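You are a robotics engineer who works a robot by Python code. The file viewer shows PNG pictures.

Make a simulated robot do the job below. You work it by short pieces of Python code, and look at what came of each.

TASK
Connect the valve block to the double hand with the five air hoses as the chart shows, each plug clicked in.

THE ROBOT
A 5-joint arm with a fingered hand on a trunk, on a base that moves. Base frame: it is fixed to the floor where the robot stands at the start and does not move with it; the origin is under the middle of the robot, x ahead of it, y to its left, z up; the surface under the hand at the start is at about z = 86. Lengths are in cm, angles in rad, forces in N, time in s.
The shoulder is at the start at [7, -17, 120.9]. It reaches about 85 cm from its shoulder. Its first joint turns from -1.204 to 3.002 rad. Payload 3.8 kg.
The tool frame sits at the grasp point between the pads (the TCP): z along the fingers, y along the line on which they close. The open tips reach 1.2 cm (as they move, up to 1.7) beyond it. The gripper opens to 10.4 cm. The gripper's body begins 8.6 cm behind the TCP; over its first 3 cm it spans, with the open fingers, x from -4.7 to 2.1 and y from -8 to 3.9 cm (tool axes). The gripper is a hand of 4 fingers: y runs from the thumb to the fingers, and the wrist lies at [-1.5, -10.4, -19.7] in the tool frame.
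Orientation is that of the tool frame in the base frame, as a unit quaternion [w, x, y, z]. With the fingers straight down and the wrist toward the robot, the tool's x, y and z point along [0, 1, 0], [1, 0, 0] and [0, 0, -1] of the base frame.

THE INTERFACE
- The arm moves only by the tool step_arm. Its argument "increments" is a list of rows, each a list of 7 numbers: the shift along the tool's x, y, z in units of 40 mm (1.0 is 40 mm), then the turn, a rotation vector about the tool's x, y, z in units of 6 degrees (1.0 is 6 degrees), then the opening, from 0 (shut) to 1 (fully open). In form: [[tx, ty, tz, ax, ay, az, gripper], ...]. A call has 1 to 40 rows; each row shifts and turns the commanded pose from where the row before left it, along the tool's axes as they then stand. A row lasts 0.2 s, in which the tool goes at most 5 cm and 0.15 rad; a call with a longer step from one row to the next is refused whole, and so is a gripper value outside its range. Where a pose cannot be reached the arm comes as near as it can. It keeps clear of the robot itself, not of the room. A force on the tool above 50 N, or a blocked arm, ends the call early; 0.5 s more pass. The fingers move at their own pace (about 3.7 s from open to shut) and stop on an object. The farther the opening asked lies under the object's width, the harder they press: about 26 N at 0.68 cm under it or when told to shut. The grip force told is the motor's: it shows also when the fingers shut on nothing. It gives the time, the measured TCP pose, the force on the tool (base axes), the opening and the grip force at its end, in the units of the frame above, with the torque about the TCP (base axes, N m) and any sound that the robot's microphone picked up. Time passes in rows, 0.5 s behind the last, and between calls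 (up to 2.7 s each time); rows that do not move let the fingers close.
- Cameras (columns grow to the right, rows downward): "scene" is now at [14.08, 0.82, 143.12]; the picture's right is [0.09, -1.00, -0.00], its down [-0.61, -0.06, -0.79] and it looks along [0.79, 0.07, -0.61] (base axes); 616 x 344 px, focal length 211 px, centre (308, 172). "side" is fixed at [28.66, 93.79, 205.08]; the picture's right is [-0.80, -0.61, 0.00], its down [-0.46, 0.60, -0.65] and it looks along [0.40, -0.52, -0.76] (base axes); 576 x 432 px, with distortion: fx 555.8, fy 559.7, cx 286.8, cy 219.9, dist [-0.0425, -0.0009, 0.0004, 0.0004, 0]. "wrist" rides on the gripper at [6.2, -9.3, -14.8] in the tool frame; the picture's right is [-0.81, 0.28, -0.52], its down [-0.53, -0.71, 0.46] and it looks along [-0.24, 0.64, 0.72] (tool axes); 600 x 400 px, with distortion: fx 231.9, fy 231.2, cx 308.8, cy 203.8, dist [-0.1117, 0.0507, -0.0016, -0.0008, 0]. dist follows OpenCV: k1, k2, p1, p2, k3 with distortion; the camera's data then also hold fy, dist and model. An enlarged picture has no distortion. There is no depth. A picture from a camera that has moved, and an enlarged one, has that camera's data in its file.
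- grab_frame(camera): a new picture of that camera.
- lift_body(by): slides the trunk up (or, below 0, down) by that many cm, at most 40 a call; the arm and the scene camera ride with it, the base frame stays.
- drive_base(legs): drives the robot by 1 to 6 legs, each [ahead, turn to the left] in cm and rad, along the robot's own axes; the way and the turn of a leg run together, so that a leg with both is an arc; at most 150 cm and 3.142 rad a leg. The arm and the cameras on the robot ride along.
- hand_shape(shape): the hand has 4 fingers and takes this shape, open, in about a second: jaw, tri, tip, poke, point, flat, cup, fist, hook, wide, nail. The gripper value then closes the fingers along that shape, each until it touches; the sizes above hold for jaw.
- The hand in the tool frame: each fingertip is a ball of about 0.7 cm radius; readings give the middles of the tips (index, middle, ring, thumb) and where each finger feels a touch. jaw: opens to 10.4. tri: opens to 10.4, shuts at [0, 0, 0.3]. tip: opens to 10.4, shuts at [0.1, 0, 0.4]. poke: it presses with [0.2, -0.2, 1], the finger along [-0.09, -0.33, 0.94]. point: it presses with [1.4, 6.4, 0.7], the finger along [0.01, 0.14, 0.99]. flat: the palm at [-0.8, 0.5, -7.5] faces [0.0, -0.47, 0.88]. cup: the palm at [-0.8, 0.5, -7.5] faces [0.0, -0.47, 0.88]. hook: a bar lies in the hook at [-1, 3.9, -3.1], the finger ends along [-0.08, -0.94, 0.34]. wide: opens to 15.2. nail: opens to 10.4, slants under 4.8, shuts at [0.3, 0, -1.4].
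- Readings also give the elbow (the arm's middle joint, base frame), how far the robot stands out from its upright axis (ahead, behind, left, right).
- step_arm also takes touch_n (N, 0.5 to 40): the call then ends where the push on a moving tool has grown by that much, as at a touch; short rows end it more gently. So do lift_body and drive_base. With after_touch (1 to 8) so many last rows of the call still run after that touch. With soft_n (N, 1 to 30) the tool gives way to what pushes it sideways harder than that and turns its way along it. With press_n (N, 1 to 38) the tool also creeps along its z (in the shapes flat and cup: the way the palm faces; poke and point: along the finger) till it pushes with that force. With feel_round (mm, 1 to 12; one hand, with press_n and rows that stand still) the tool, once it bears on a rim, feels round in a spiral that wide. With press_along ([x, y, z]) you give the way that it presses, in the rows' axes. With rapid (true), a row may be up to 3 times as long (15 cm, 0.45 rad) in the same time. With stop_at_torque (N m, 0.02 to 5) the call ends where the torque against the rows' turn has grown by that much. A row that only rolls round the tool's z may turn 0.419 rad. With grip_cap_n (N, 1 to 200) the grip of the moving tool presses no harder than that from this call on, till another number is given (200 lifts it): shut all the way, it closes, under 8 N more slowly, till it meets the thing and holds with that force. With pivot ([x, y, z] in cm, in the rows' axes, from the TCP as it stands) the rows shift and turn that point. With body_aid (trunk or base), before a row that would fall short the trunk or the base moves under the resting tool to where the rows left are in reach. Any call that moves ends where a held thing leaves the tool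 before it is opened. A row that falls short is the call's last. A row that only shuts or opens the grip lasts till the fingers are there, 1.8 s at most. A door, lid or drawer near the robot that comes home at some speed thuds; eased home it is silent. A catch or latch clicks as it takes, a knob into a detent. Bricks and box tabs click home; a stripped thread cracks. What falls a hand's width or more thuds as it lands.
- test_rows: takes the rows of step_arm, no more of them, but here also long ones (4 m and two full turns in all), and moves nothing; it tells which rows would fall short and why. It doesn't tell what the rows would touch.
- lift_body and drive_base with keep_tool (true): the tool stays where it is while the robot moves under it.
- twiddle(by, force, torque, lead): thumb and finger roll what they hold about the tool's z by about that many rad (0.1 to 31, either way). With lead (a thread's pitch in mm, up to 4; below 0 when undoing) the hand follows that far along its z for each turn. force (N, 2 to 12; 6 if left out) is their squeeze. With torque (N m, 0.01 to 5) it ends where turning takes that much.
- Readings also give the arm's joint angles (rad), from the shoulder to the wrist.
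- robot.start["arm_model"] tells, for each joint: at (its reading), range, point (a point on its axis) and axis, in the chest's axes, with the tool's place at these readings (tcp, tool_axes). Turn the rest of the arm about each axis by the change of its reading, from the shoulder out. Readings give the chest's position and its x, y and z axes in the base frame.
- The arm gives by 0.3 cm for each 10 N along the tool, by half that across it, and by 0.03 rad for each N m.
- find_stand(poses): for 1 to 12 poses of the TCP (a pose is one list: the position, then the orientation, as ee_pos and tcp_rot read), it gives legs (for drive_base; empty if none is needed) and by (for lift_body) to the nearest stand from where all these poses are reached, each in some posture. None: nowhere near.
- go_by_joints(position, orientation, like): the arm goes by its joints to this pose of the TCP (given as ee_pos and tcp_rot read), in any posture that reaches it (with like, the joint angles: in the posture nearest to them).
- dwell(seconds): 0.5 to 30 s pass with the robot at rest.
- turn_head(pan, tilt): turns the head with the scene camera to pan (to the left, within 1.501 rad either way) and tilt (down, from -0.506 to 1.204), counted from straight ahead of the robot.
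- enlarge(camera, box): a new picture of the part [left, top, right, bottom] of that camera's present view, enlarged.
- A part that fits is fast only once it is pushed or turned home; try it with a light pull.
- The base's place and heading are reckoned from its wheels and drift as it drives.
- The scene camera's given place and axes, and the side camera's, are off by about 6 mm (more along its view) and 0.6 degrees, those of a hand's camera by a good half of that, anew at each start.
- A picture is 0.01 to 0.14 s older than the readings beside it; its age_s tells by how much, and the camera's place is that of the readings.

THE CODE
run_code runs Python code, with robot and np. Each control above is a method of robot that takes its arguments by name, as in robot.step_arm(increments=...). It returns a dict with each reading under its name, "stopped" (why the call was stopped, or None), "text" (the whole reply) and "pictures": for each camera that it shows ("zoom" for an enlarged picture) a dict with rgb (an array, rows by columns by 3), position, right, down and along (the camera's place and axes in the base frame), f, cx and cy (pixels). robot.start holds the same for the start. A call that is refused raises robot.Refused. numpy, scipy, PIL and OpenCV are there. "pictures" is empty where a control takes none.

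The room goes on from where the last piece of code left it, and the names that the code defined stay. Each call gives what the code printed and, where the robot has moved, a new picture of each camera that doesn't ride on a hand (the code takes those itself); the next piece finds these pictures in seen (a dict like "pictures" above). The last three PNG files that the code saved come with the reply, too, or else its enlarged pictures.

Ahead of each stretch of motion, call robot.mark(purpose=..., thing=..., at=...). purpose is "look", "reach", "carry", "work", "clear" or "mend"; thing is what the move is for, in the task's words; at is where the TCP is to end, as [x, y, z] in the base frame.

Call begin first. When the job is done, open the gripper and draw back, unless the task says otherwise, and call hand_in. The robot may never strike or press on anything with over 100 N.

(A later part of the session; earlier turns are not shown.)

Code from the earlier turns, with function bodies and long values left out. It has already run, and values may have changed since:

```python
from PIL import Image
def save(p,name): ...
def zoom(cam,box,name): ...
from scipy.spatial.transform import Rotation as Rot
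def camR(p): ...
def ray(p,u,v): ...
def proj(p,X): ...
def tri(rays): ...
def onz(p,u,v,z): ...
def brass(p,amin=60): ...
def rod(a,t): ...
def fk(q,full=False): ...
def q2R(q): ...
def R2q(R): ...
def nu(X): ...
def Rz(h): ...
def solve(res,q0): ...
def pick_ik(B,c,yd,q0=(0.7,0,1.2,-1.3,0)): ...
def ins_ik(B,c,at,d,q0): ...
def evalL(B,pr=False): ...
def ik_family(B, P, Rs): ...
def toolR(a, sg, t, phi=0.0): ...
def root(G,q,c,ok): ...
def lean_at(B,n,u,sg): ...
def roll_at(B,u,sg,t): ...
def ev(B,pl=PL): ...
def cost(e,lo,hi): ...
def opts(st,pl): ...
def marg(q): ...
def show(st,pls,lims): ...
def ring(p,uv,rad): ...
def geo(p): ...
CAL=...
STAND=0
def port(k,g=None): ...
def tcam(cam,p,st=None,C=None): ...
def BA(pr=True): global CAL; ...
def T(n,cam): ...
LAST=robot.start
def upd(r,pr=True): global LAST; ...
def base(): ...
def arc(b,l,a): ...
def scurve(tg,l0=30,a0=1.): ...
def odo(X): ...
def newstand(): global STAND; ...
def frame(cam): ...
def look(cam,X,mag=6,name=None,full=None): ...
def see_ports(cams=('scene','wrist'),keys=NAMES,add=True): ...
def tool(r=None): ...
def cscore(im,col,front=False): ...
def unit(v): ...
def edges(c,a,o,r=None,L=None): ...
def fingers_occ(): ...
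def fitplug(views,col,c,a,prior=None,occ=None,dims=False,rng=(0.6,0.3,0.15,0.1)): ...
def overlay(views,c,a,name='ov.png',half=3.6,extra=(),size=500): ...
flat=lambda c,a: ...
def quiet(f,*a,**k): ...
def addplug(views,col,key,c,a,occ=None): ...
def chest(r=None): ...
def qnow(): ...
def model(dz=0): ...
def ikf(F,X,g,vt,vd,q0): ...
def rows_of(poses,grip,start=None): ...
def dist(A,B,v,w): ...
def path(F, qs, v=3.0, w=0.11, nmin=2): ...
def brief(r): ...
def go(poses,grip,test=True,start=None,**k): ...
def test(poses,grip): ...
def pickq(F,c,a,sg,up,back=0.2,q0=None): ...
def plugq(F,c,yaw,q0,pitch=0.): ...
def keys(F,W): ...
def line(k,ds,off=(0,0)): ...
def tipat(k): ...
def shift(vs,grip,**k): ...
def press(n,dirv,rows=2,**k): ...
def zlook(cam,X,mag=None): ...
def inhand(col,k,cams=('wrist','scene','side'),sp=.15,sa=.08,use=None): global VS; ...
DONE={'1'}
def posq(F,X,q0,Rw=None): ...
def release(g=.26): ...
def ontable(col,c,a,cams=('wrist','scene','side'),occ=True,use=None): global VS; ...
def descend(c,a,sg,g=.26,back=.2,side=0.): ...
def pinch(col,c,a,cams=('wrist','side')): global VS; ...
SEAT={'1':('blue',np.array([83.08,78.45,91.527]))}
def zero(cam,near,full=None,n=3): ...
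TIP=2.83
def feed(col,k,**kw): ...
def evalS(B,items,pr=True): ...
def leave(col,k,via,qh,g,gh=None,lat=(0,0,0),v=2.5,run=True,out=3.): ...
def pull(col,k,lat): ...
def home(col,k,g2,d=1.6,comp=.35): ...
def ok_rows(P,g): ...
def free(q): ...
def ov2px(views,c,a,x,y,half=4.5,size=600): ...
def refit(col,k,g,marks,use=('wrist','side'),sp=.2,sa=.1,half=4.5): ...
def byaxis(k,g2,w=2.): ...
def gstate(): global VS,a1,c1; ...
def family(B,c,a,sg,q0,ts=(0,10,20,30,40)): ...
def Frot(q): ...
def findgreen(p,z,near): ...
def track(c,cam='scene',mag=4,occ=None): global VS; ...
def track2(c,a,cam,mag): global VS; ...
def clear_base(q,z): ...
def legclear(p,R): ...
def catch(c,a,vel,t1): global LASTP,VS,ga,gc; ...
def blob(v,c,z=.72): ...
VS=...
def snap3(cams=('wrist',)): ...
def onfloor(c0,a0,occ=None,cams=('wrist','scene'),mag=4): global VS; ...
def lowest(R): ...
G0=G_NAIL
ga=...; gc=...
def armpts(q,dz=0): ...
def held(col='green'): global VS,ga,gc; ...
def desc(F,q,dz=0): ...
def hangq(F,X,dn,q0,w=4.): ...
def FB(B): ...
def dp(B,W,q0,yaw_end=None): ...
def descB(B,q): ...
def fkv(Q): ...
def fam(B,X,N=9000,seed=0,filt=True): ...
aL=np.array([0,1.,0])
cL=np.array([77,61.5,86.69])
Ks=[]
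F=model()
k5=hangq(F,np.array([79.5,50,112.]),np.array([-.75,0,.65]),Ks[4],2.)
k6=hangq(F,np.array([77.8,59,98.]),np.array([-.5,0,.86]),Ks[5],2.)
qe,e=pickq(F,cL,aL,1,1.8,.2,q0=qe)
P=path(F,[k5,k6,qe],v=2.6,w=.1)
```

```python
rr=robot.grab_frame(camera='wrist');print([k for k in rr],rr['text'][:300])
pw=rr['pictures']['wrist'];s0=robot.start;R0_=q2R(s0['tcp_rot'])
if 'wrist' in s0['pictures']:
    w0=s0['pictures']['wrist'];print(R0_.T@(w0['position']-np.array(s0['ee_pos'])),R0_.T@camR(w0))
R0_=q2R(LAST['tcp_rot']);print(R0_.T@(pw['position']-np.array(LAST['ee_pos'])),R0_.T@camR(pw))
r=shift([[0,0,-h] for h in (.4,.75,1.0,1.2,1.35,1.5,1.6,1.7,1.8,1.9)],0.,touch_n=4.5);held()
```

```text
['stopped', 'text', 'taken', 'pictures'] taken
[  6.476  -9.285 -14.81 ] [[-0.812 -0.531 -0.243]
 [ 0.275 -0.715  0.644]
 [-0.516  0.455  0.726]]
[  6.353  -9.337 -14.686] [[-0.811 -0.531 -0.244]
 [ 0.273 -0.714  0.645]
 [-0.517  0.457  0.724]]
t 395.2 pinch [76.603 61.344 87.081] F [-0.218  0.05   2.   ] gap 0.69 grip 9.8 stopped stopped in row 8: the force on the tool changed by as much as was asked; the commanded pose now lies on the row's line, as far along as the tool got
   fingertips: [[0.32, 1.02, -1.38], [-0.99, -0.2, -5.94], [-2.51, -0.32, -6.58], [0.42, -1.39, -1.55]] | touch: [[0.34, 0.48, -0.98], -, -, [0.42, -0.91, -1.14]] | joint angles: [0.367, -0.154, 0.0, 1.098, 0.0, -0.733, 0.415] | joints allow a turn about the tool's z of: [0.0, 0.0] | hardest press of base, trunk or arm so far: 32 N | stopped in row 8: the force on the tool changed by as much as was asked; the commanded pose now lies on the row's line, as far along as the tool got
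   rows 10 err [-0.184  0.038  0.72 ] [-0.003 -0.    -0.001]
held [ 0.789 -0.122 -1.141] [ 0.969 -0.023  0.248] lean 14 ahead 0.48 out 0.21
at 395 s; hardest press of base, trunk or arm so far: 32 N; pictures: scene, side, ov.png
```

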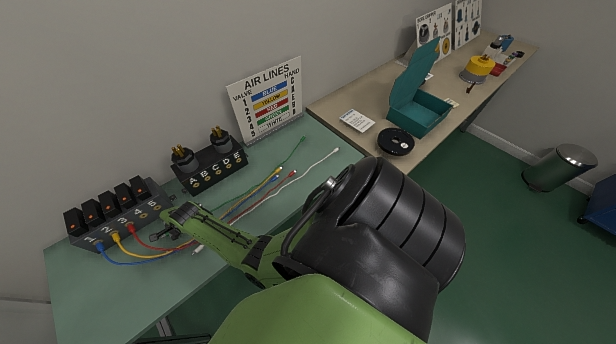

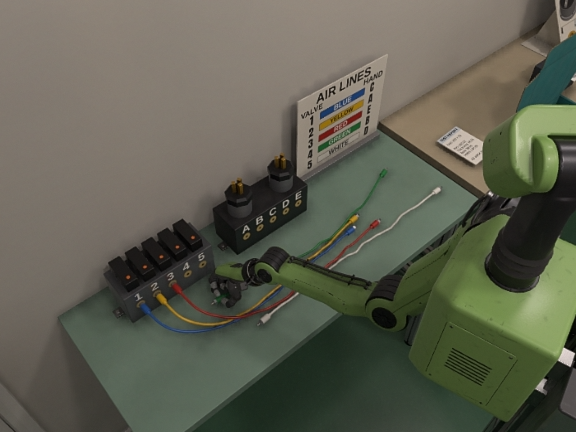

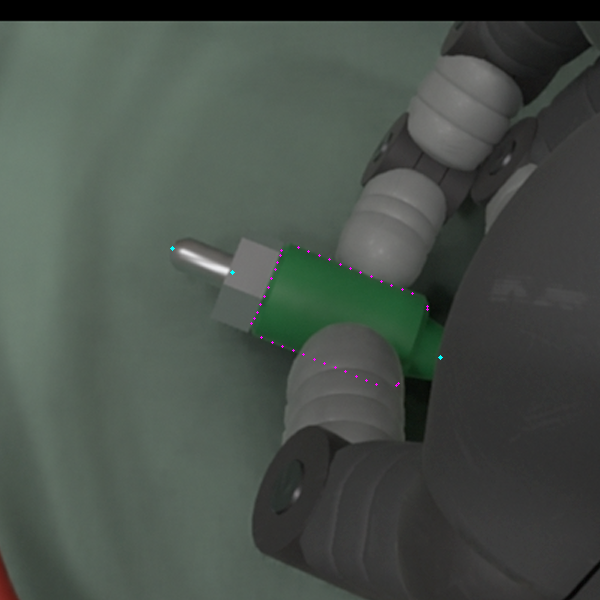

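```python
CM_P=np.array([6.34,-9.31,-14.77]);CM_R=Rot.from_matrix(np.array([[-.8115,-.531,-.2435],[.274,-.7145,.6445],[-.5165,.456,.725]])).as_matrix()
def toolcam(v):
    s=CAL['st'][v['st']];Rb=camR(v)@CM_R.T;pb=v['position']-Rb@CM_P;return Rz(s[2])@pb+[s[0],s[1],0],Rz(s[2])@Rb
def held(col='green',ym=None,name='ov.png'):
    global VS,gc,ga
    p,R=tool();VS=[look('wrist',p+R@(gc+ga*.5),3.5)];p,R=toolcam(VS[0]);c0=p+R@gc;a0=R@ga;ft=np.array(LAST['fingertips']);ym=(ft[0,1]+ft[3,1])/2+.03 if ym is None else ym
    c1,a1=quiet(fitplug,VS,col,c0,a0,lambda c,a:[(R[:,1]@(c-p)-ym)/.03,(R[:,1]@a)/.04],fingers_occ());gc,ga=R.T@(c1-p),R.T@a1
    m=(ft[0]+ft[3])/2;w=np.cross(ga,[0,1,0])*np.sign(ga[0])
    print('held',gc,ga,'lean %.0f'%np.degrees(np.arcsin(ga[2])),'ahead %.2f out %.2f'%((gc-m)@ga,(gc-m)@w));overlay(VS,c1,a1,name,half=4.5,size=600)
held(name='ov0.png')
r=upd(robot.step_arm(increments=[[0,0,0,0,0,0,0.]]*4,grip_cap_n=200),False);brief(r);held()
p,R=tool();look('side',p+R@G0,12,name='s1');
```

```text
held [ 0.733 -0.152 -0.897] [ 0.961 -0.01   0.275] lean 16 ahead 0.51 out 0.45
t 396.1 pinch [76.622 61.307 87.091] F [-0.07   0.292  2.3  ] gap 0.53 grip 26.1 stopped None
   mean force: [-0.28, 0.62, 2.31] | fingertips: [[0.32, 1.02, -1.38], [-0.99, -0.2, -5.94], [-2.43, -0.43, -6.65], [0.42, -1.39, -1.55]] | touch: [[0.25, 0.49, -0.93], -, -, [0.31, -0.96, -0.9]] | joint angles: [0.368, -0.152, 0.0, 1.098, 0.0, -0.733, 0.415] | joints allow a turn about the tool's z of: [0.0, 0.0] | hardest press of base, trunk or arm so far: 32 N
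held [ 0.725 -0.159 -0.901] [0.957 0.016 0.289] lean 17 ahead 0.50 out 0.44
at 396 s; hardest press of base, trunk or arm so far: 32 N; pictures: scene, side, ov0.png, ov.png, s1.png
```

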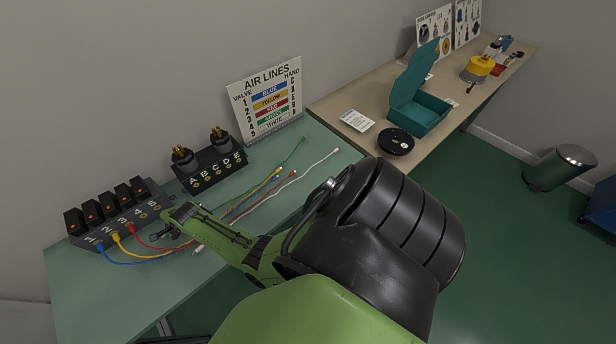

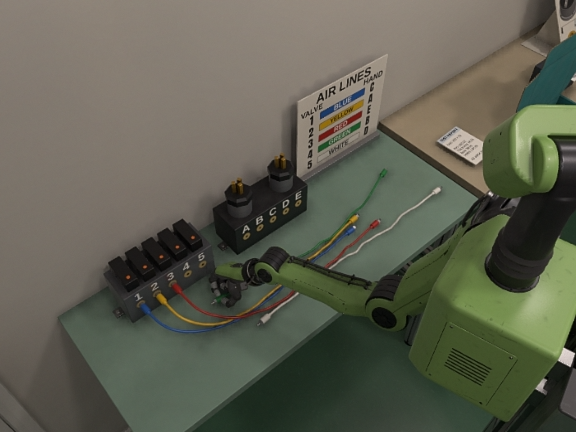

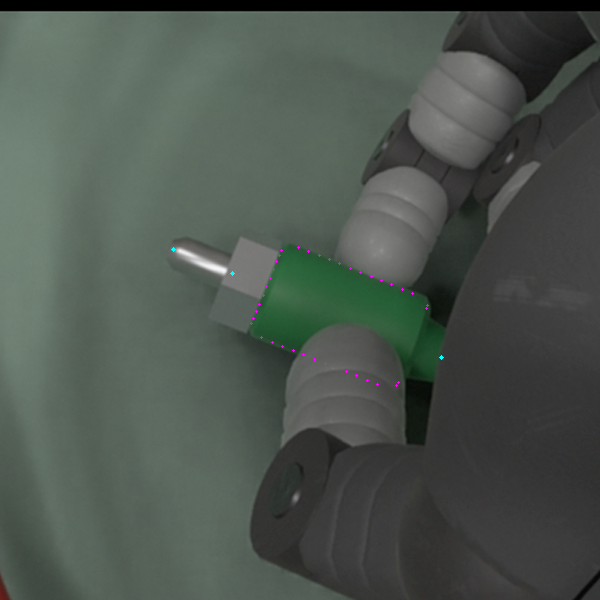

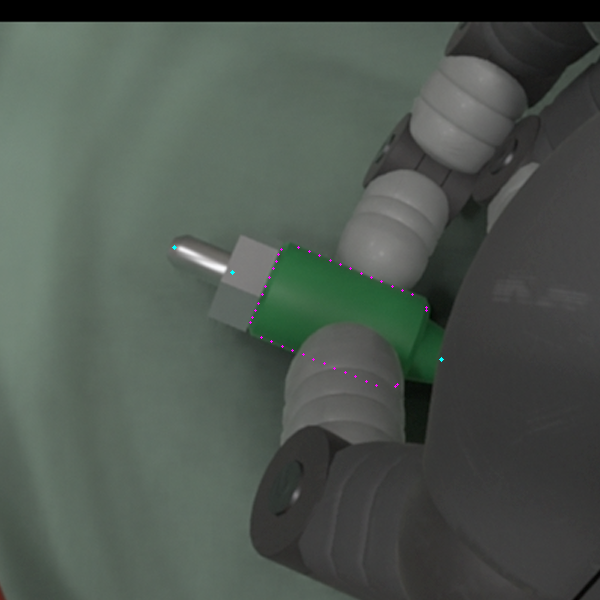

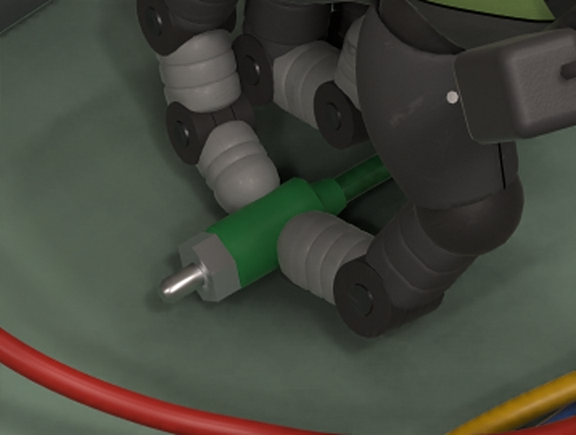

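```python
robot.mark(purpose='carry',thing='green air hose plug to valve port 4',at=odo(port('4')-[4.3,0,0]))
r=shift([[0,0,h] for h in (.2,.5,.8,1.0,1.0,1.0)],0.);held()
F=model();p,R=tool();c=p+R@gc
Ks=keys(F,[((78.0,63,90.3),55),((79.6,64.7,91.5),12),(port('4')-[TIP+1.5,0,0],0),(port('4')-[1.8,0,0],0)])
for q in Ks: desc(F,q)
```

```text
t 398.0 pinch [76.703 61.349 88.059] F [ 0.922  0.017 -0.5  ] gap 0.53 grip 12.3 stopped None
   mean force: [0.21, -0.16, -0.05] | fingertips: [[0.34, 1.04, -1.26], [-0.99, -0.2, -5.94], [-2.43, -0.43, -6.65], [0.31, -1.36, -1.36]] | touch: [[0.25, 0.55, -1.02], -, -, [0.35, -0.92, -1.07]] | joint angles: [0.358, -0.155, 0.0, 1.14, 0.0, -0.768, 0.412] | joints allow a turn about the tool's z of: [0.0, 0.0] | hardest press of base, trunk or arm so far: 32 N
   rows 6 err [ 0.08  0.05 -0.03] [0.006 0.    0.001]
held [ 0.682 -0.132 -0.83 ] [0.964 0.01  0.267] lean 15 ahead 0.47 out 0.37
[ 0.738 -0.142  0.72  -1.271  1.128] roll 37
[ 0.668 -0.179  0.852 -1.282  1.909] roll 48
[ 0.66  -0.187  0.848 -1.221  2.125] roll 52
[ 0.804 -0.17   0.588 -1.114  2.135] roll 51
[ 0.74 -0.14  0.72 -1.27  1.13] plug [78.  63.  90.3] yaw 55 pitch 0 down in tool [-0.22  0.6   0.77] elb/wr [[50.0, 45.0, 117.0], [76.0, 56.0, 111.0]] maxn 87.4
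[ 0.67 -0.18  0.85 -1.28  1.91] plug [79.6 64.7 91.5] yaw 12 pitch -0 down in tool [-0.18  0.75  0.64] elb/wr [[48.0, 46.0, 115.0], [74.0, 57.0, 111.0]] maxn 82.5
[ 0.66 -0.19  0.85 -1.22  2.13] plug [80.7 65.  91.5] yaw -0 pitch 0 down in tool [-0.17  0.79  0.59] elb/wr [[48.0, 46.0, 115.0], [73.0, 57.0, 110.0]] maxn 82.9
[ 0.8  -0.17  0.59 -1.11  2.13] plug [83.2 65.  91.5] yaw -0 pitch -0 down in tool [-0.18  0.77  0.61] elb/wr [[51.0, 46.0, 118.0], [76.0, 58.0, 111.0]] maxn 85.4
at 398 s; hardest press of base, trunk or arm so far: 32 N; pictures: scene, side, ov.png
```

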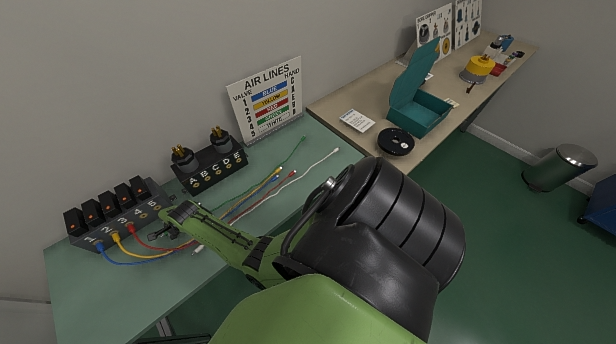

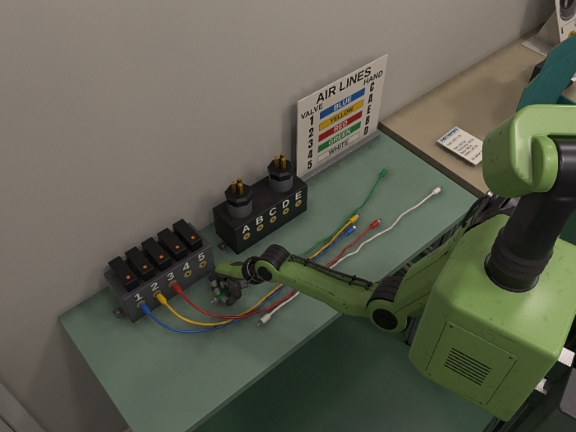

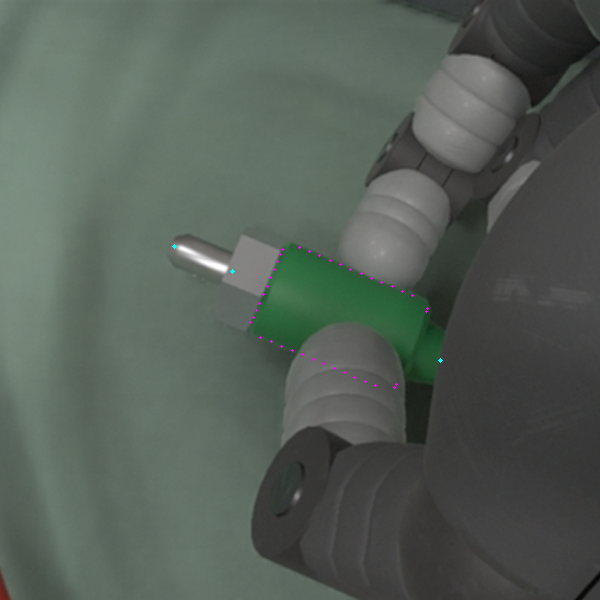

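```python
HP=np.array([[1.2,3.6,-1.6],[1.5,5.5,-4.5],[2.1,3.9,-8.6],[2.1,3.9,-11.6],[-4.7,3.9,-8.6],[-4.7,3.9,-11.6],[-3.5,4.5,-4.5],[2.1,-8,-11.6],[1.3,-4.2,-1.2]])
def handn(P): return max((x[0]+HP@x[1].T)[:,0].max() for x in P),min((x[0]+HP@x[1].T)[:,2].min() for x in P)
Ks=keys(F,[((76.5,63,90.5),52),((78.6,64.7,91.5),10),(port('4')-[TIP+1.3,0,0],0)])
P=path(F,Ks,v=1.6,w=.1);print(handn(P));assert handn(P)[0]<84.3 and ok_rows(P,0.)
r=go(P,0.);held(name='ov0.png');g2=inhand('green','4')
```

```text
[ 0.664 -0.151  0.86  -1.347  1.181] roll 38
[ 0.615 -0.187  0.94  -1.309  1.941] roll 49
[ 0.67  -0.185  0.831 -1.215  2.126] roll 52
(np.float64(83.99380376632432), np.float64(88.54236304370815))
every row is in reach
t 402.5 pinch [80.333 64.455 91.628] F [ 0.151  0.654 -0.4  ] gap 0.55 grip 12.2 stopped None
   fingertips: [[0.34, 1.04, -1.26], [-0.99, -0.2, -5.94], [-2.43, -0.43, -6.65], [0.28, -1.46, -1.59]] | touch: [[0.11, 0.5, -0.96], -, -, [0.34, -0.9, -1.11]] | joint angles: [0.67, -0.185, 0.0, 0.829, 0.0, -1.211, 2.129] | joints allow a turn about the tool's z of: [0.0, 0.0] | hardest press of base, trunk or arm so far: 32 N
   rows 21 err [ 0.089 -0.119 -0.11 ] [0.003 0.002 0.001]
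held [ 0.648 -0.176 -0.881] [ 0.951 -0.014  0.308] lean 18 ahead 0.49 out 0.41
  zero wrist [0.005 0.042 0.004]
  zero scene [ 0.001 -0.007  0.002]
  zero side [ 0.008  0.011 -0.   ]
green c [80.756 64.886 91.46 ] a [0.999 0.034 0.004] r,L 0.724 2.330 [('wrist', 27, 0.01), ('scene', 12, 0.031), ('side', 11, 0.008)]
in tool [ 0.492 -0.178 -0.91 ] [ 0.957 -0.016  0.289] was [ 0.648 -0.176 -0.881] [ 0.951 -0.014  0.308] 
 tip-port [-1.415 -0.018 -0.049]
at 405 s; hardest press of base, trunk or arm so far: 32 N; pictures: scene, side, ov0.png, ov.png
```

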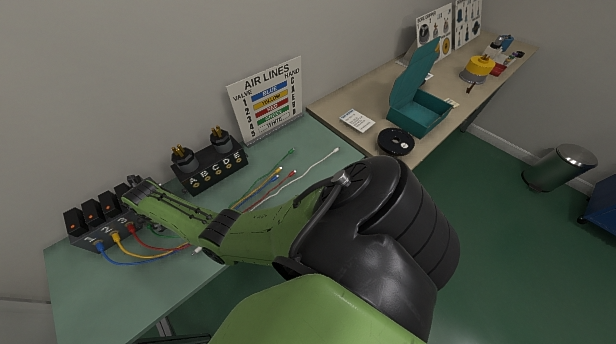

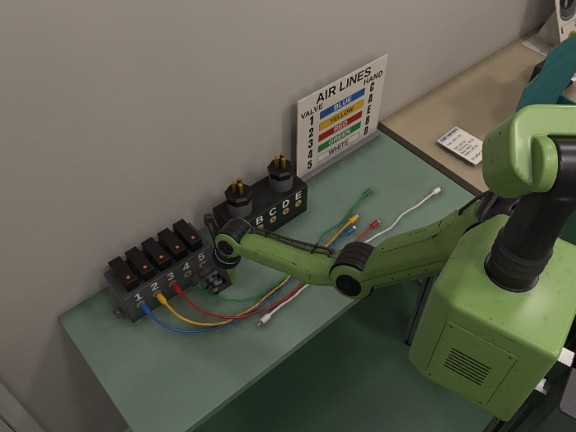

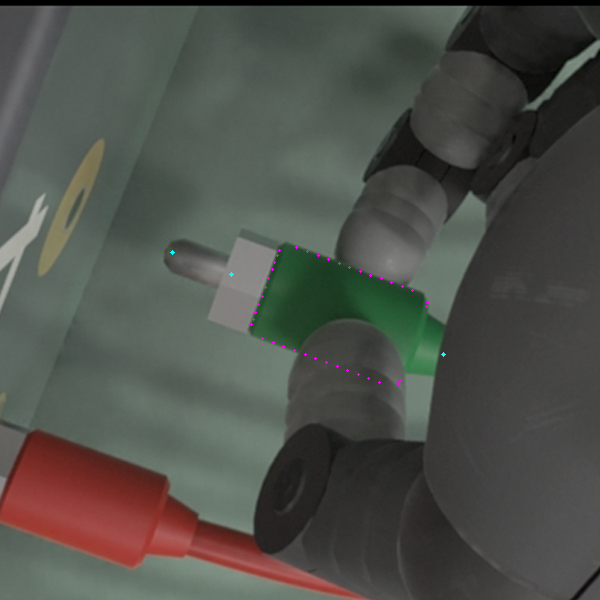

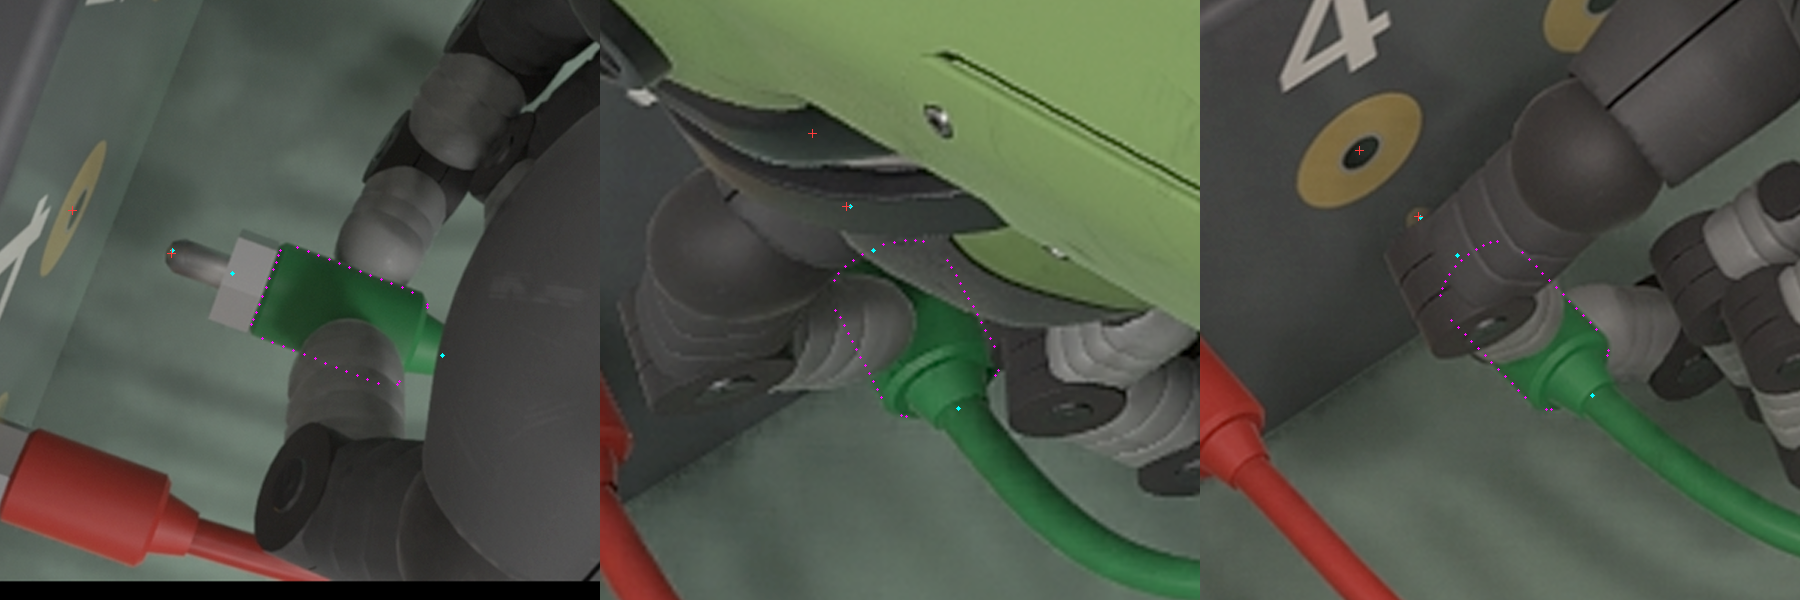

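```python
gc,ga=g2
g2=feed('green','4')
```

```text
t 407.6 pinch [82.068 64.651 91.709] F [-0.315  0.027  1.2  ] gap 0.46 grip 21.9 stopped stopped in row 11: the force on the tool changed by as much as was asked; the commanded pose now lies on the row's line, as far along as the tool got
   fingertips: [[0.39, 1.03, -1.24], [-0.99, -0.2, -5.94], [-2.43, -0.43, -6.65], [0.23, -1.32, -1.49]] | touch: [[0.19, 0.61, -0.94], -, -, [0.22, -0.86, -0.92]] | joint angles: [0.773, -0.176, 0.0, 0.644, 0.0, -1.136, 2.176] | joints allow a turn about the tool's z of: [0.0, 0.0] | hardest press of base, trunk or arm so far: 32 N | stopped in row 11: the force on the tool changed by as much as was asked; the commanded pose now lies on the row's line, as far along as the tool got
   rows 11 err [-0.517  0.067  0.017] [ 0.004  0.006 -0.003]
tip by arm [ 0.336  0.057 -0.003]
red c [83.04  69.247 91.515] a [0.999 0.053 0.   ] r,L 0.723 2.330 [('wrist', 36, 0.008)]
  zero wrist [0.096 0.14  0.002]
  zero scene [ 0.004 -0.004  0.004]
red c [83.054 69.484 91.518] a [1.    0.012 0.   ] r,L 0.725 2.330 [('side', 39, 0.013)]
  zero side [ 0.028 -0.087 -0.   ]
green c [82.375 65.014 91.609] a [ 0.999  0.007 -0.035] r,L 0.724 2.330 [('wrist', 26, 0.004), ('scene', 11, 0.06), ('side', 12, 0.019)]
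in tool [ 0.391 -0.203 -1.031] [0.95  0.001 0.314] was [ 0.492 -0.178 -0.91 ] [ 0.957 -0.016  0.289] 
 tip-port [ 0.203  0.033 -0.011]
at 408 s; hardest press of base, trunk or arm so far: 32 N; pictures: scene, side, ov.png
```

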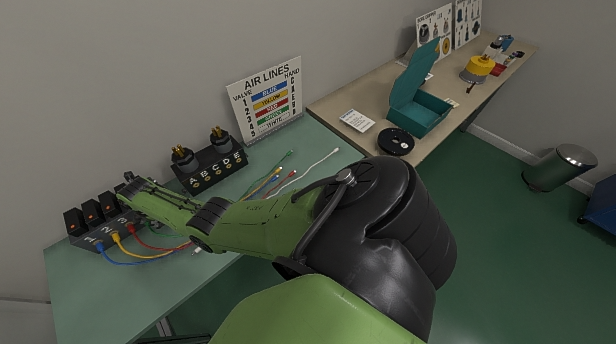

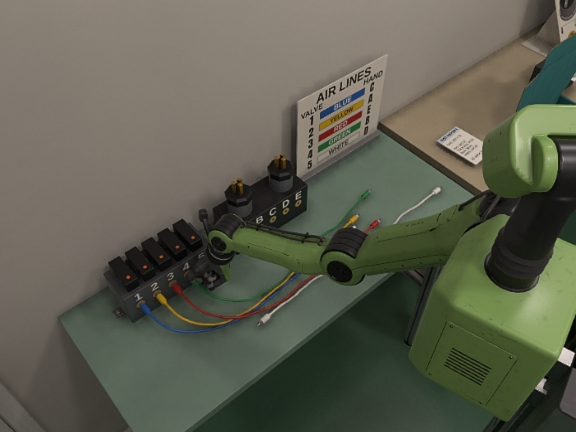

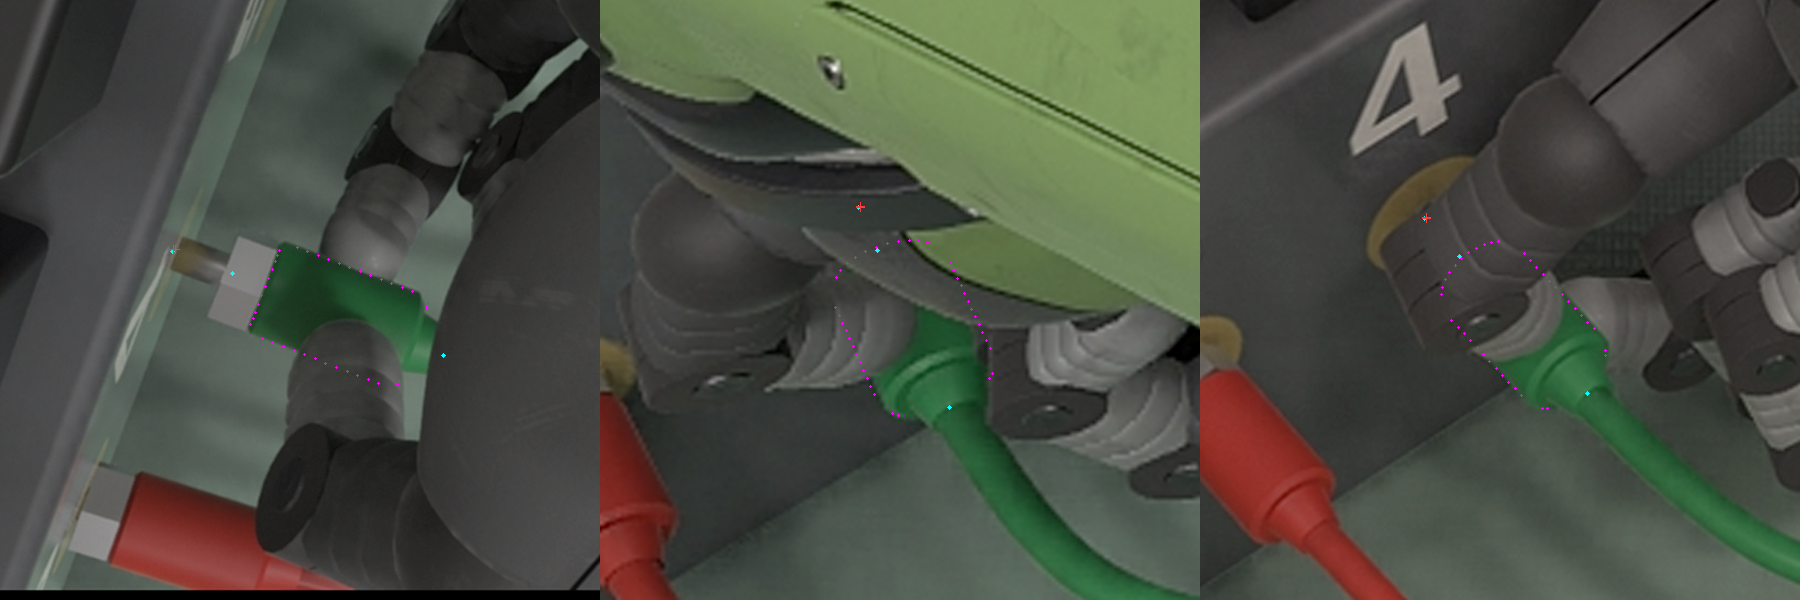

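```python
def push(d,lat=(0,0,0),n=5,hold=3,tn=20):
    # straight push of the plug's centre along n, keeping the plug's axis; 5-joint exact
    F=model();p,R=tool();c=p+R@gc;a=R@ga;q=qnow();P=[]
    for w in np.linspace(1/n,1,n): q,_=ikf(F,c+w*(np.array([d,0,0])+lat),gc,ga,a,q);P.append(F(q))
    r=go(P+[P[-1]]*hold,0.,touch_n=tn)
    if 'mean force' in r: print('   meanF table',Rz(CAL['st'][STAND][2])@r['mean force'],'tool',q2R(r['tcp_rot']).T@r['mean force'])
    return r
r=push(.65,np.array([0,0,-.1]))
g2=inhand('green','4',sp=.3)
```

```text
t 409.4 pinch [82.466 64.717 91.582] F [-9.727 -0.191  1.7  ] gap 0.46 grip 26.5 stopped None
   mean force: [-8.69, 2.27, 1.37] | fingertips: [[0.32, 1.02, -1.24], [-0.99, -0.2, -5.94], [-2.57, -0.44, -6.5], [0.23, -1.32, -1.49]] | touch: [[0.13, 0.59, -0.86], -, -, [0.12, -0.84, -0.94]] | joint angles: [0.815, -0.173, 0.0, 0.56, 0.0, -1.094, 2.173] | joints allow a turn about the tool's z of: [0.0, 0.0] | hardest press of base, trunk or arm so far: 32 N
   rows 8 err [-0.252  0.062 -0.034] [-0.003 -0.004  0.004]
   meanF table [-8.98   0.165  1.37 ] tool [-8.408 -1.023 -3.288]
red c [83.056 69.331 91.516] a [0.999 0.054 0.   ] r,L 0.723 2.330 [('wrist', 34, 0.008)]
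  zero wrist [0.06  0.062 0.002]
  zero scene [-0.001 -0.006 -0.   ]
red c [83.055 69.482 91.518] a [1.    0.013 0.   ] r,L 0.725 2.330 [('side', 39, 0.013)]
  zero side [ 0.027 -0.085 -0.   ]
green c [82.647 65.036 91.591] a [ 1.    -0.009 -0.016] r,L 0.724 2.330 [('wrist', 24, 0.005), ('scene', 11, 0.102), ('side', 12, 0.016)]
in tool [ 0.301 -0.261 -1.168] [0.957 0.002 0.29 ] was [ 0.492 -0.178 -0.91 ] [ 0.957 -0.016  0.289] 
 tip-port [0.477 0.008 0.026]
at 409 s; hardest press of base, trunk or arm so far: 32 N; pictures: scene, side, ov.png
```

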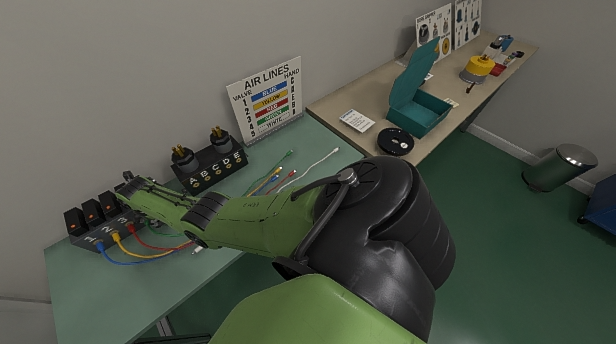

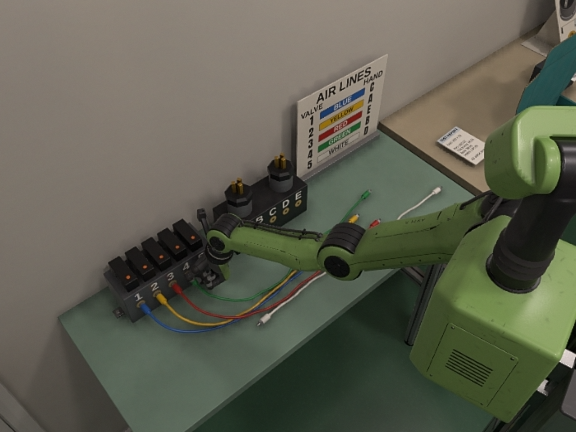

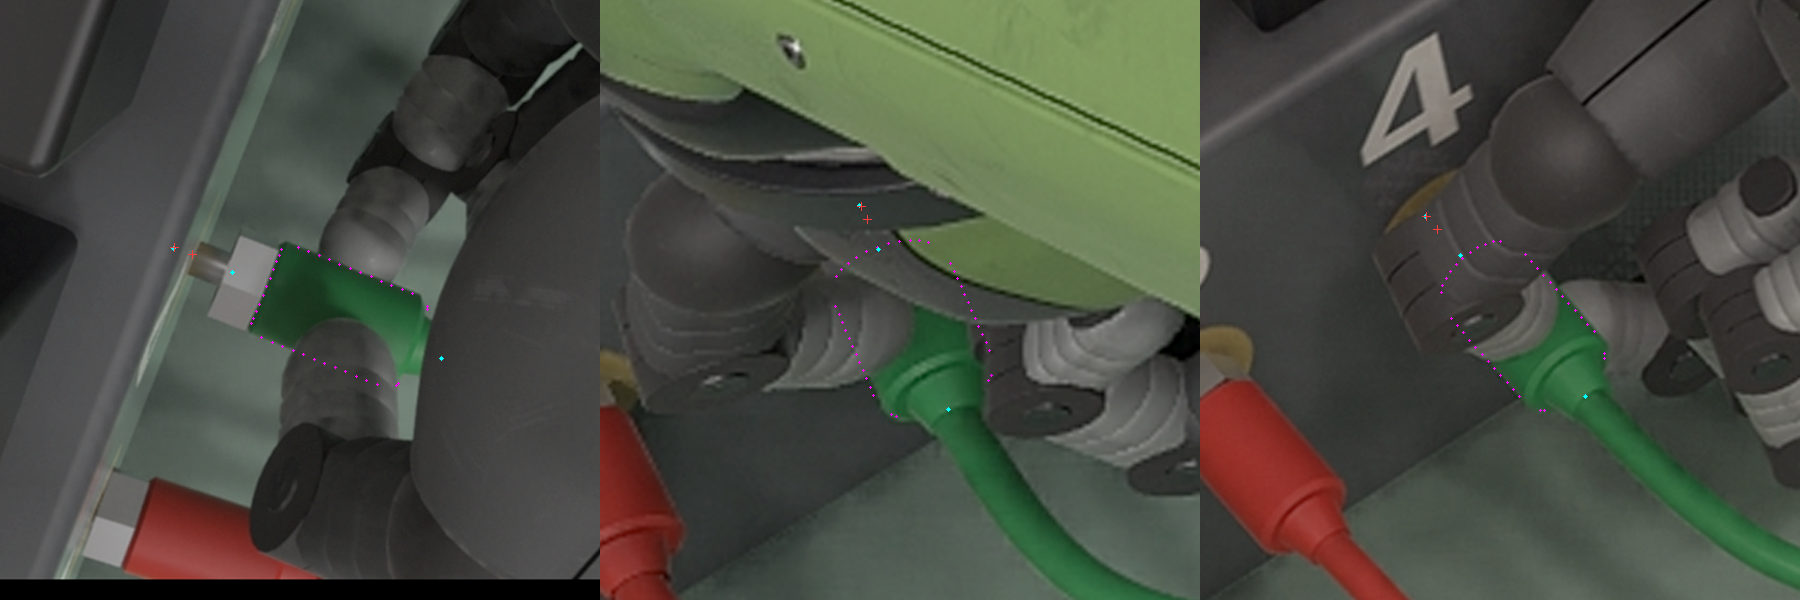

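```python
r=push(.6,np.array([0,0,0.03]),hold=2)
ok='snap' in r['text'] or 'click' in r['text']
if ok: pull('green','4',np.zeros(3))
g2=inhand('green','4',sp=.3)
```

```text
t 411.1 pinch [83.046 64.685 91.668] F [-11.565   0.6     2.9  ] gap 0.47 grip 26.2 stopped None
   mean force: [-10.61, 3.37, 2.36] | fingertips: [[0.32, 1.02, -1.24], [-0.99, -0.2, -5.94], [-2.57, -0.44, -6.5], [0.14, -1.3, -1.48]] | touch: [[0.07, 0.53, -0.92], -, -, [0.16, -0.8, -0.97]] | joint angles: [0.864, -0.169, 0.0, 0.468, 0.0, -1.052, 2.173] | joints allow a turn about the tool's z of: [0.0, 0.0] | heard: snap | hardest press of base, trunk or arm so far: 32 N
   rows 7 err [-0.025 -0.029  0.056] [0.003 0.    0.004]
   meanF table [-11.105   0.783   2.36 ] tool [-10.424  -2.17   -4.015]
t 411.4 pinch [83.046 64.685 91.668] F [-10.663   1.126   1.8  ] gap 0.47 grip 26.2 stopped None
   fingertips: [[0.32, 1.02, -1.24], [-0.99, -0.2, -5.94], [-2.57, -0.44, -6.5], [0.14, -1.3, -1.48]] | touch: [[0.09, 0.56, -0.89], -, -, [0.17, -0.75, -1.01]] | joint angles: [0.864, -0.169, 0.0, 0.468, 0.0, -1.052, 2.173] | out of reach, approached as far as the arm can: row 1 (row 1: the arm is stretched; short by 0.0 cm and 0.0 rad) | joints allow a turn about the tool's z of: [0.0, 0.0] | hardest press of base, trunk or arm so far: 32 N
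red c [83.101 69.373 91.516] a [0.998 0.059 0.   ] r,L 0.724 2.330 [('wrist', 31, 0.008)]
  zero wrist [0.006 0.031 0.002]
  zero scene [-0.002  0.005 -0.002]
red c [83.055 69.482 91.518] a [1.    0.011 0.   ] r,L 0.725 2.330 [('side', 39, 0.013)]
  zero side [ 0.028 -0.085 -0.   ]
green c [83.116 65.001 91.601] a [ 0.999  0.026 -0.037] r,L 0.724 2.330 [('wrist', 24, 0.006), ('scene', 7, 0.053), ('side', 13, 0.029)]
in tool [ 0.184 -0.199 -1.156] [ 0.946 -0.002  0.325] was [ 0.492 -0.178 -0.91 ] [ 0.957 -0.016  0.289] 
 tip-port [ 0.943  0.073 -0.024]
at 411 s; hardest press of base, trunk or arm so far: 32 N; pictures: scene, side, ov.png
```

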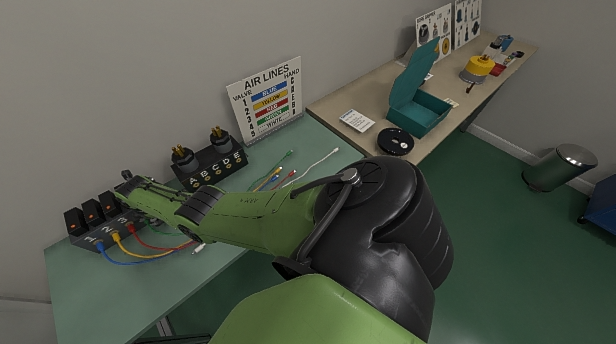

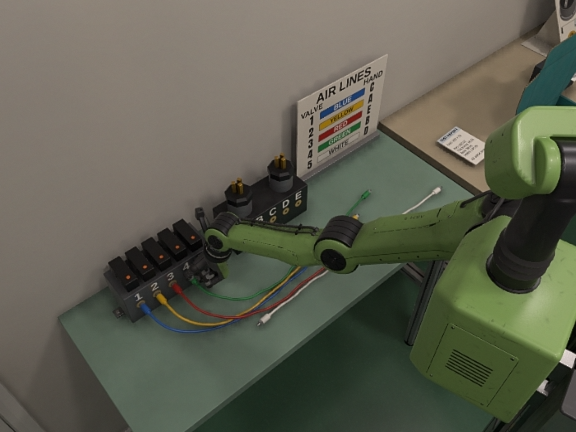

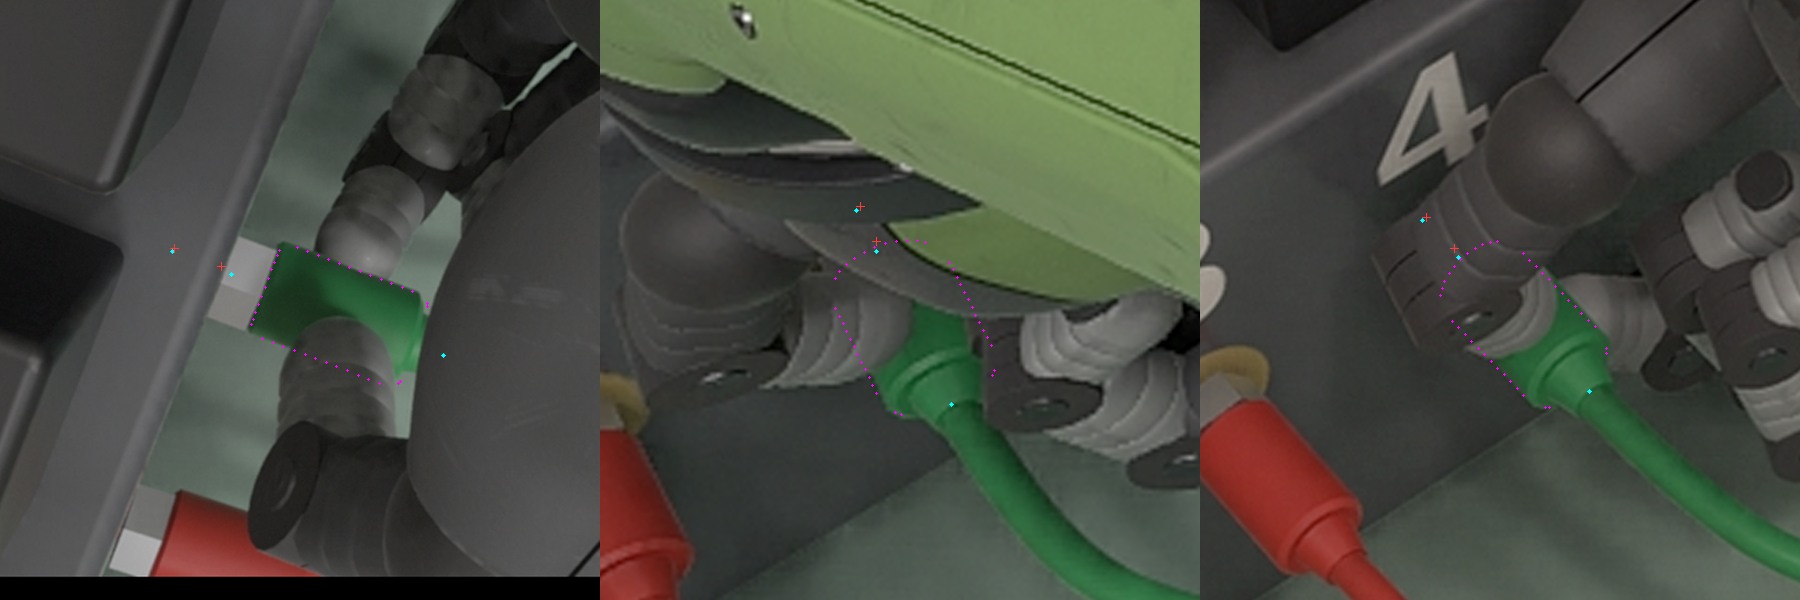

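```python
robot.mark(purpose='work',thing='light pull on green plug in valve port 4',at=LAST['ee_pos'])
r=push(-.6,np.array([0,0,.05]),n=4,hold=3,tn=19)
g2=inhand('green','4',cams=('wrist','side'),sp=.3)
```

```text
t 413.1 pinch [82.847 64.754 91.757] F [ 4.062  1.496 -0.4  ] gap 0.42 grip 26.2 stopped None
   mean force: [3.94, 1.01, -0.71] | fingertips: [[0.32, 1.02, -1.24], [-0.99, -0.2, -5.94], [-2.57, -0.44, -6.5], [0.33, -1.33, -1.58]] | touch: [[0.23, 0.51, -0.94], -, -, [0.3, -0.87, -0.92]] | joint angles: [0.81, -0.173, 0.0, 0.579, 0.0, -1.107, 2.175] | joints allow a turn about the tool's z of: [0.0, 0.0] | hardest press of base, trunk or arm so far: 32 N
   rows 7 err [0.407 0.07  0.044] [ 0.002  0.001 -0.006]
   meanF table [ 3.592  1.907 -0.71 ] tool [ 2.873 -0.703  2.881]
red c [83.212 69.338 91.516] a [0.998 0.056 0.   ] r,L 0.724 2.330 [('wrist', 31, 0.006)]
  zero wrist [-0.093  0.091  0.002]
red c [83.055 69.484 91.518] a [1.    0.013 0.   ] r,L 0.725 2.330 [('side', 39, 0.013)]
  zero side [ 0.027 -0.086 -0.   ]
green c [83.15  64.97  91.731] a [ 0.998  0.002 -0.058] r,L 0.724 2.330 [('wrist', 26, 0.003), ('side', 13, 0.016)]
in tool [ 0.436 -0.17  -1.186] [0.946 0.026 0.324] was [ 0.492 -0.178 -0.91 ] [ 0.957 -0.016  0.289] 
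 tip-port [ 0.976 -0.026  0.045]
at 413 s; hardest press of base, trunk or arm so far: 32 N; pictures: scene, side, ov.png
```

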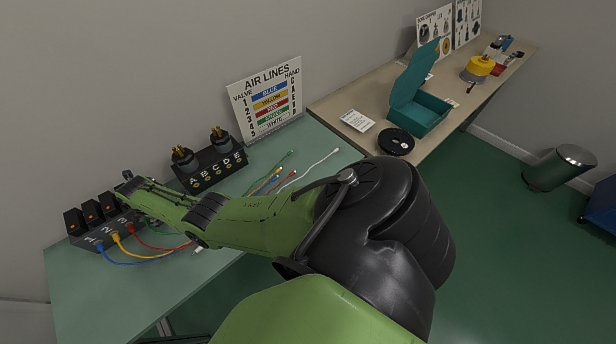

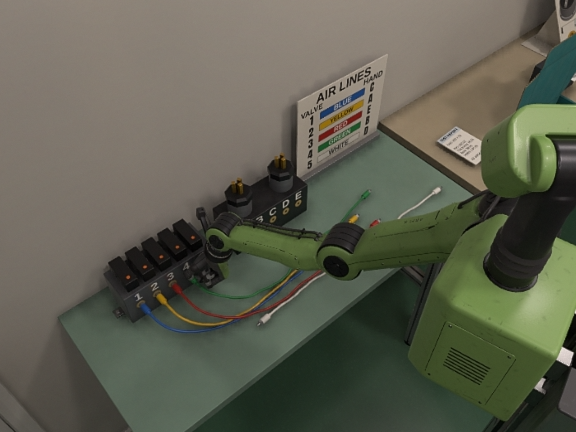

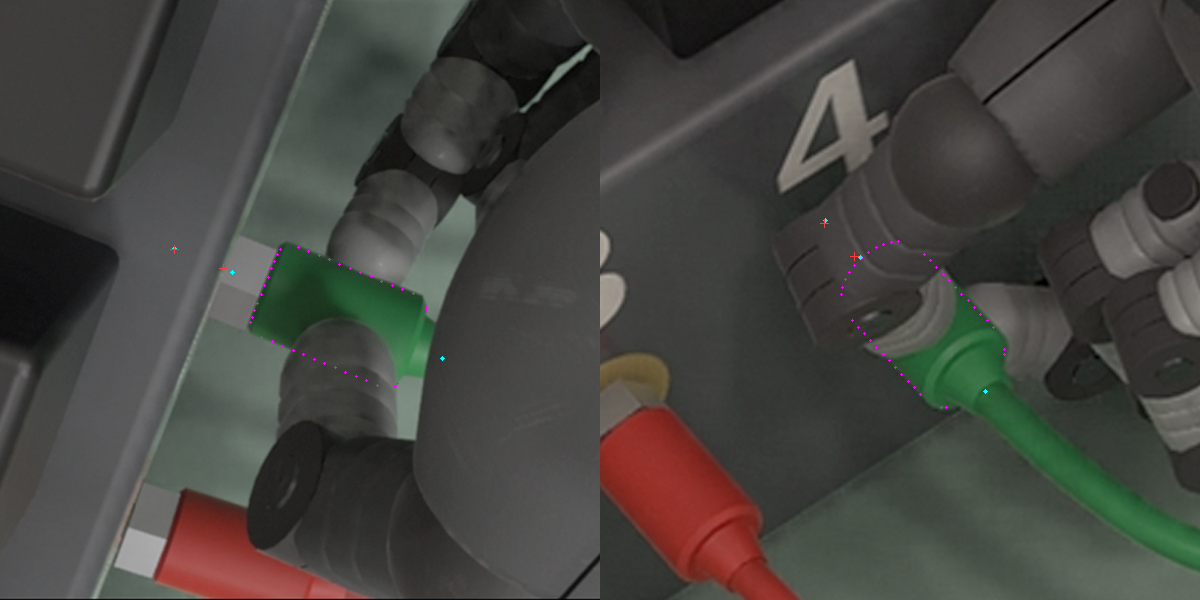

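```python
DONE.add('4');SEAT['4']=('green',np.array([83.1,port('4')[1]-.05,91.52]));print(SEAT)
cW,aW=np.array([64.98,56.67,86.69]),unit(np.array([-.08,.997,0]))
F=model();qh,e=pickq(F,cW,aW,1,3.,.3,q0=np.array([0,-.2,1.6,-.9,.3]));print(qh,e,F(qh)[1].T@aW)
F,Kq=leave('green','4',(75,59,95),qh,.22,out=2.6)
P=path(F,Kq+[qh],v=2.5,w=.12);print(handn(P));assert ok_rows(P,.22)
robot.mark(purpose='reach',thing='white air hose, left plug',at=odo(cW))
r=go(P,.22)
cW,aW=ontable('white',cW,aW)
```

```text
{'1': ('blue', array([83.08 , 78.45 , 91.518])), '2': ('yellow', array([83.08 , 73.898, 91.518])), '3': ('red', array([83.1  , 69.405, 91.518])), '4': ('green', array([83.1  , 64.951, 91.52 ]))}
[-0.032 -0.19   1.723 -0.991  0.237] 1.3207704714053416e-12 [ 0.943 -0.     0.333]
t 414.9 pinch [82.843 64.651 91.829] F [-0.211  0.875 -0.1  ] gap 2.33 grip 0.1 stopped None
   mean force: [0.8, -0.08, -0.75] | fingertips: [[0.18, 1.91, -1.28], [-0.83, -0.44, -4.84], [-2.5, -0.77, -5.62], [0.28, -1.97, -1.47]] | joint angles: [0.813, -0.173, 0.0, 0.574, 0.0, -1.107, 2.176] | joints allow a turn about the tool's z of: [0.0, 0.0] | hardest press of base, trunk or arm so far: 32 N
(np.float64(83.88606813084274), np.float64(89.75704467928799))
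would fall short: row 17, 18, 19 (row 17: the arm would meet the robot's body; short by 0.7 cm and 0.052 rad; the last pose is in reach with the trunk moved by 5.0 cm; with body_aid the robot looks for a place from which the rows are in reach)
Traceback (most recent call last):
  File "code140", line 6, in <module>
    P=path(F,Kq+[qh],v=2.5,w=.12);print(handn(P));assert ok_rows(P,.22)
                                                         ~~~~~~~^^^^^^^
AssertionError
at 415 s; hardest press of base, trunk or arm so far: 32 N; pictures: scene, side
```

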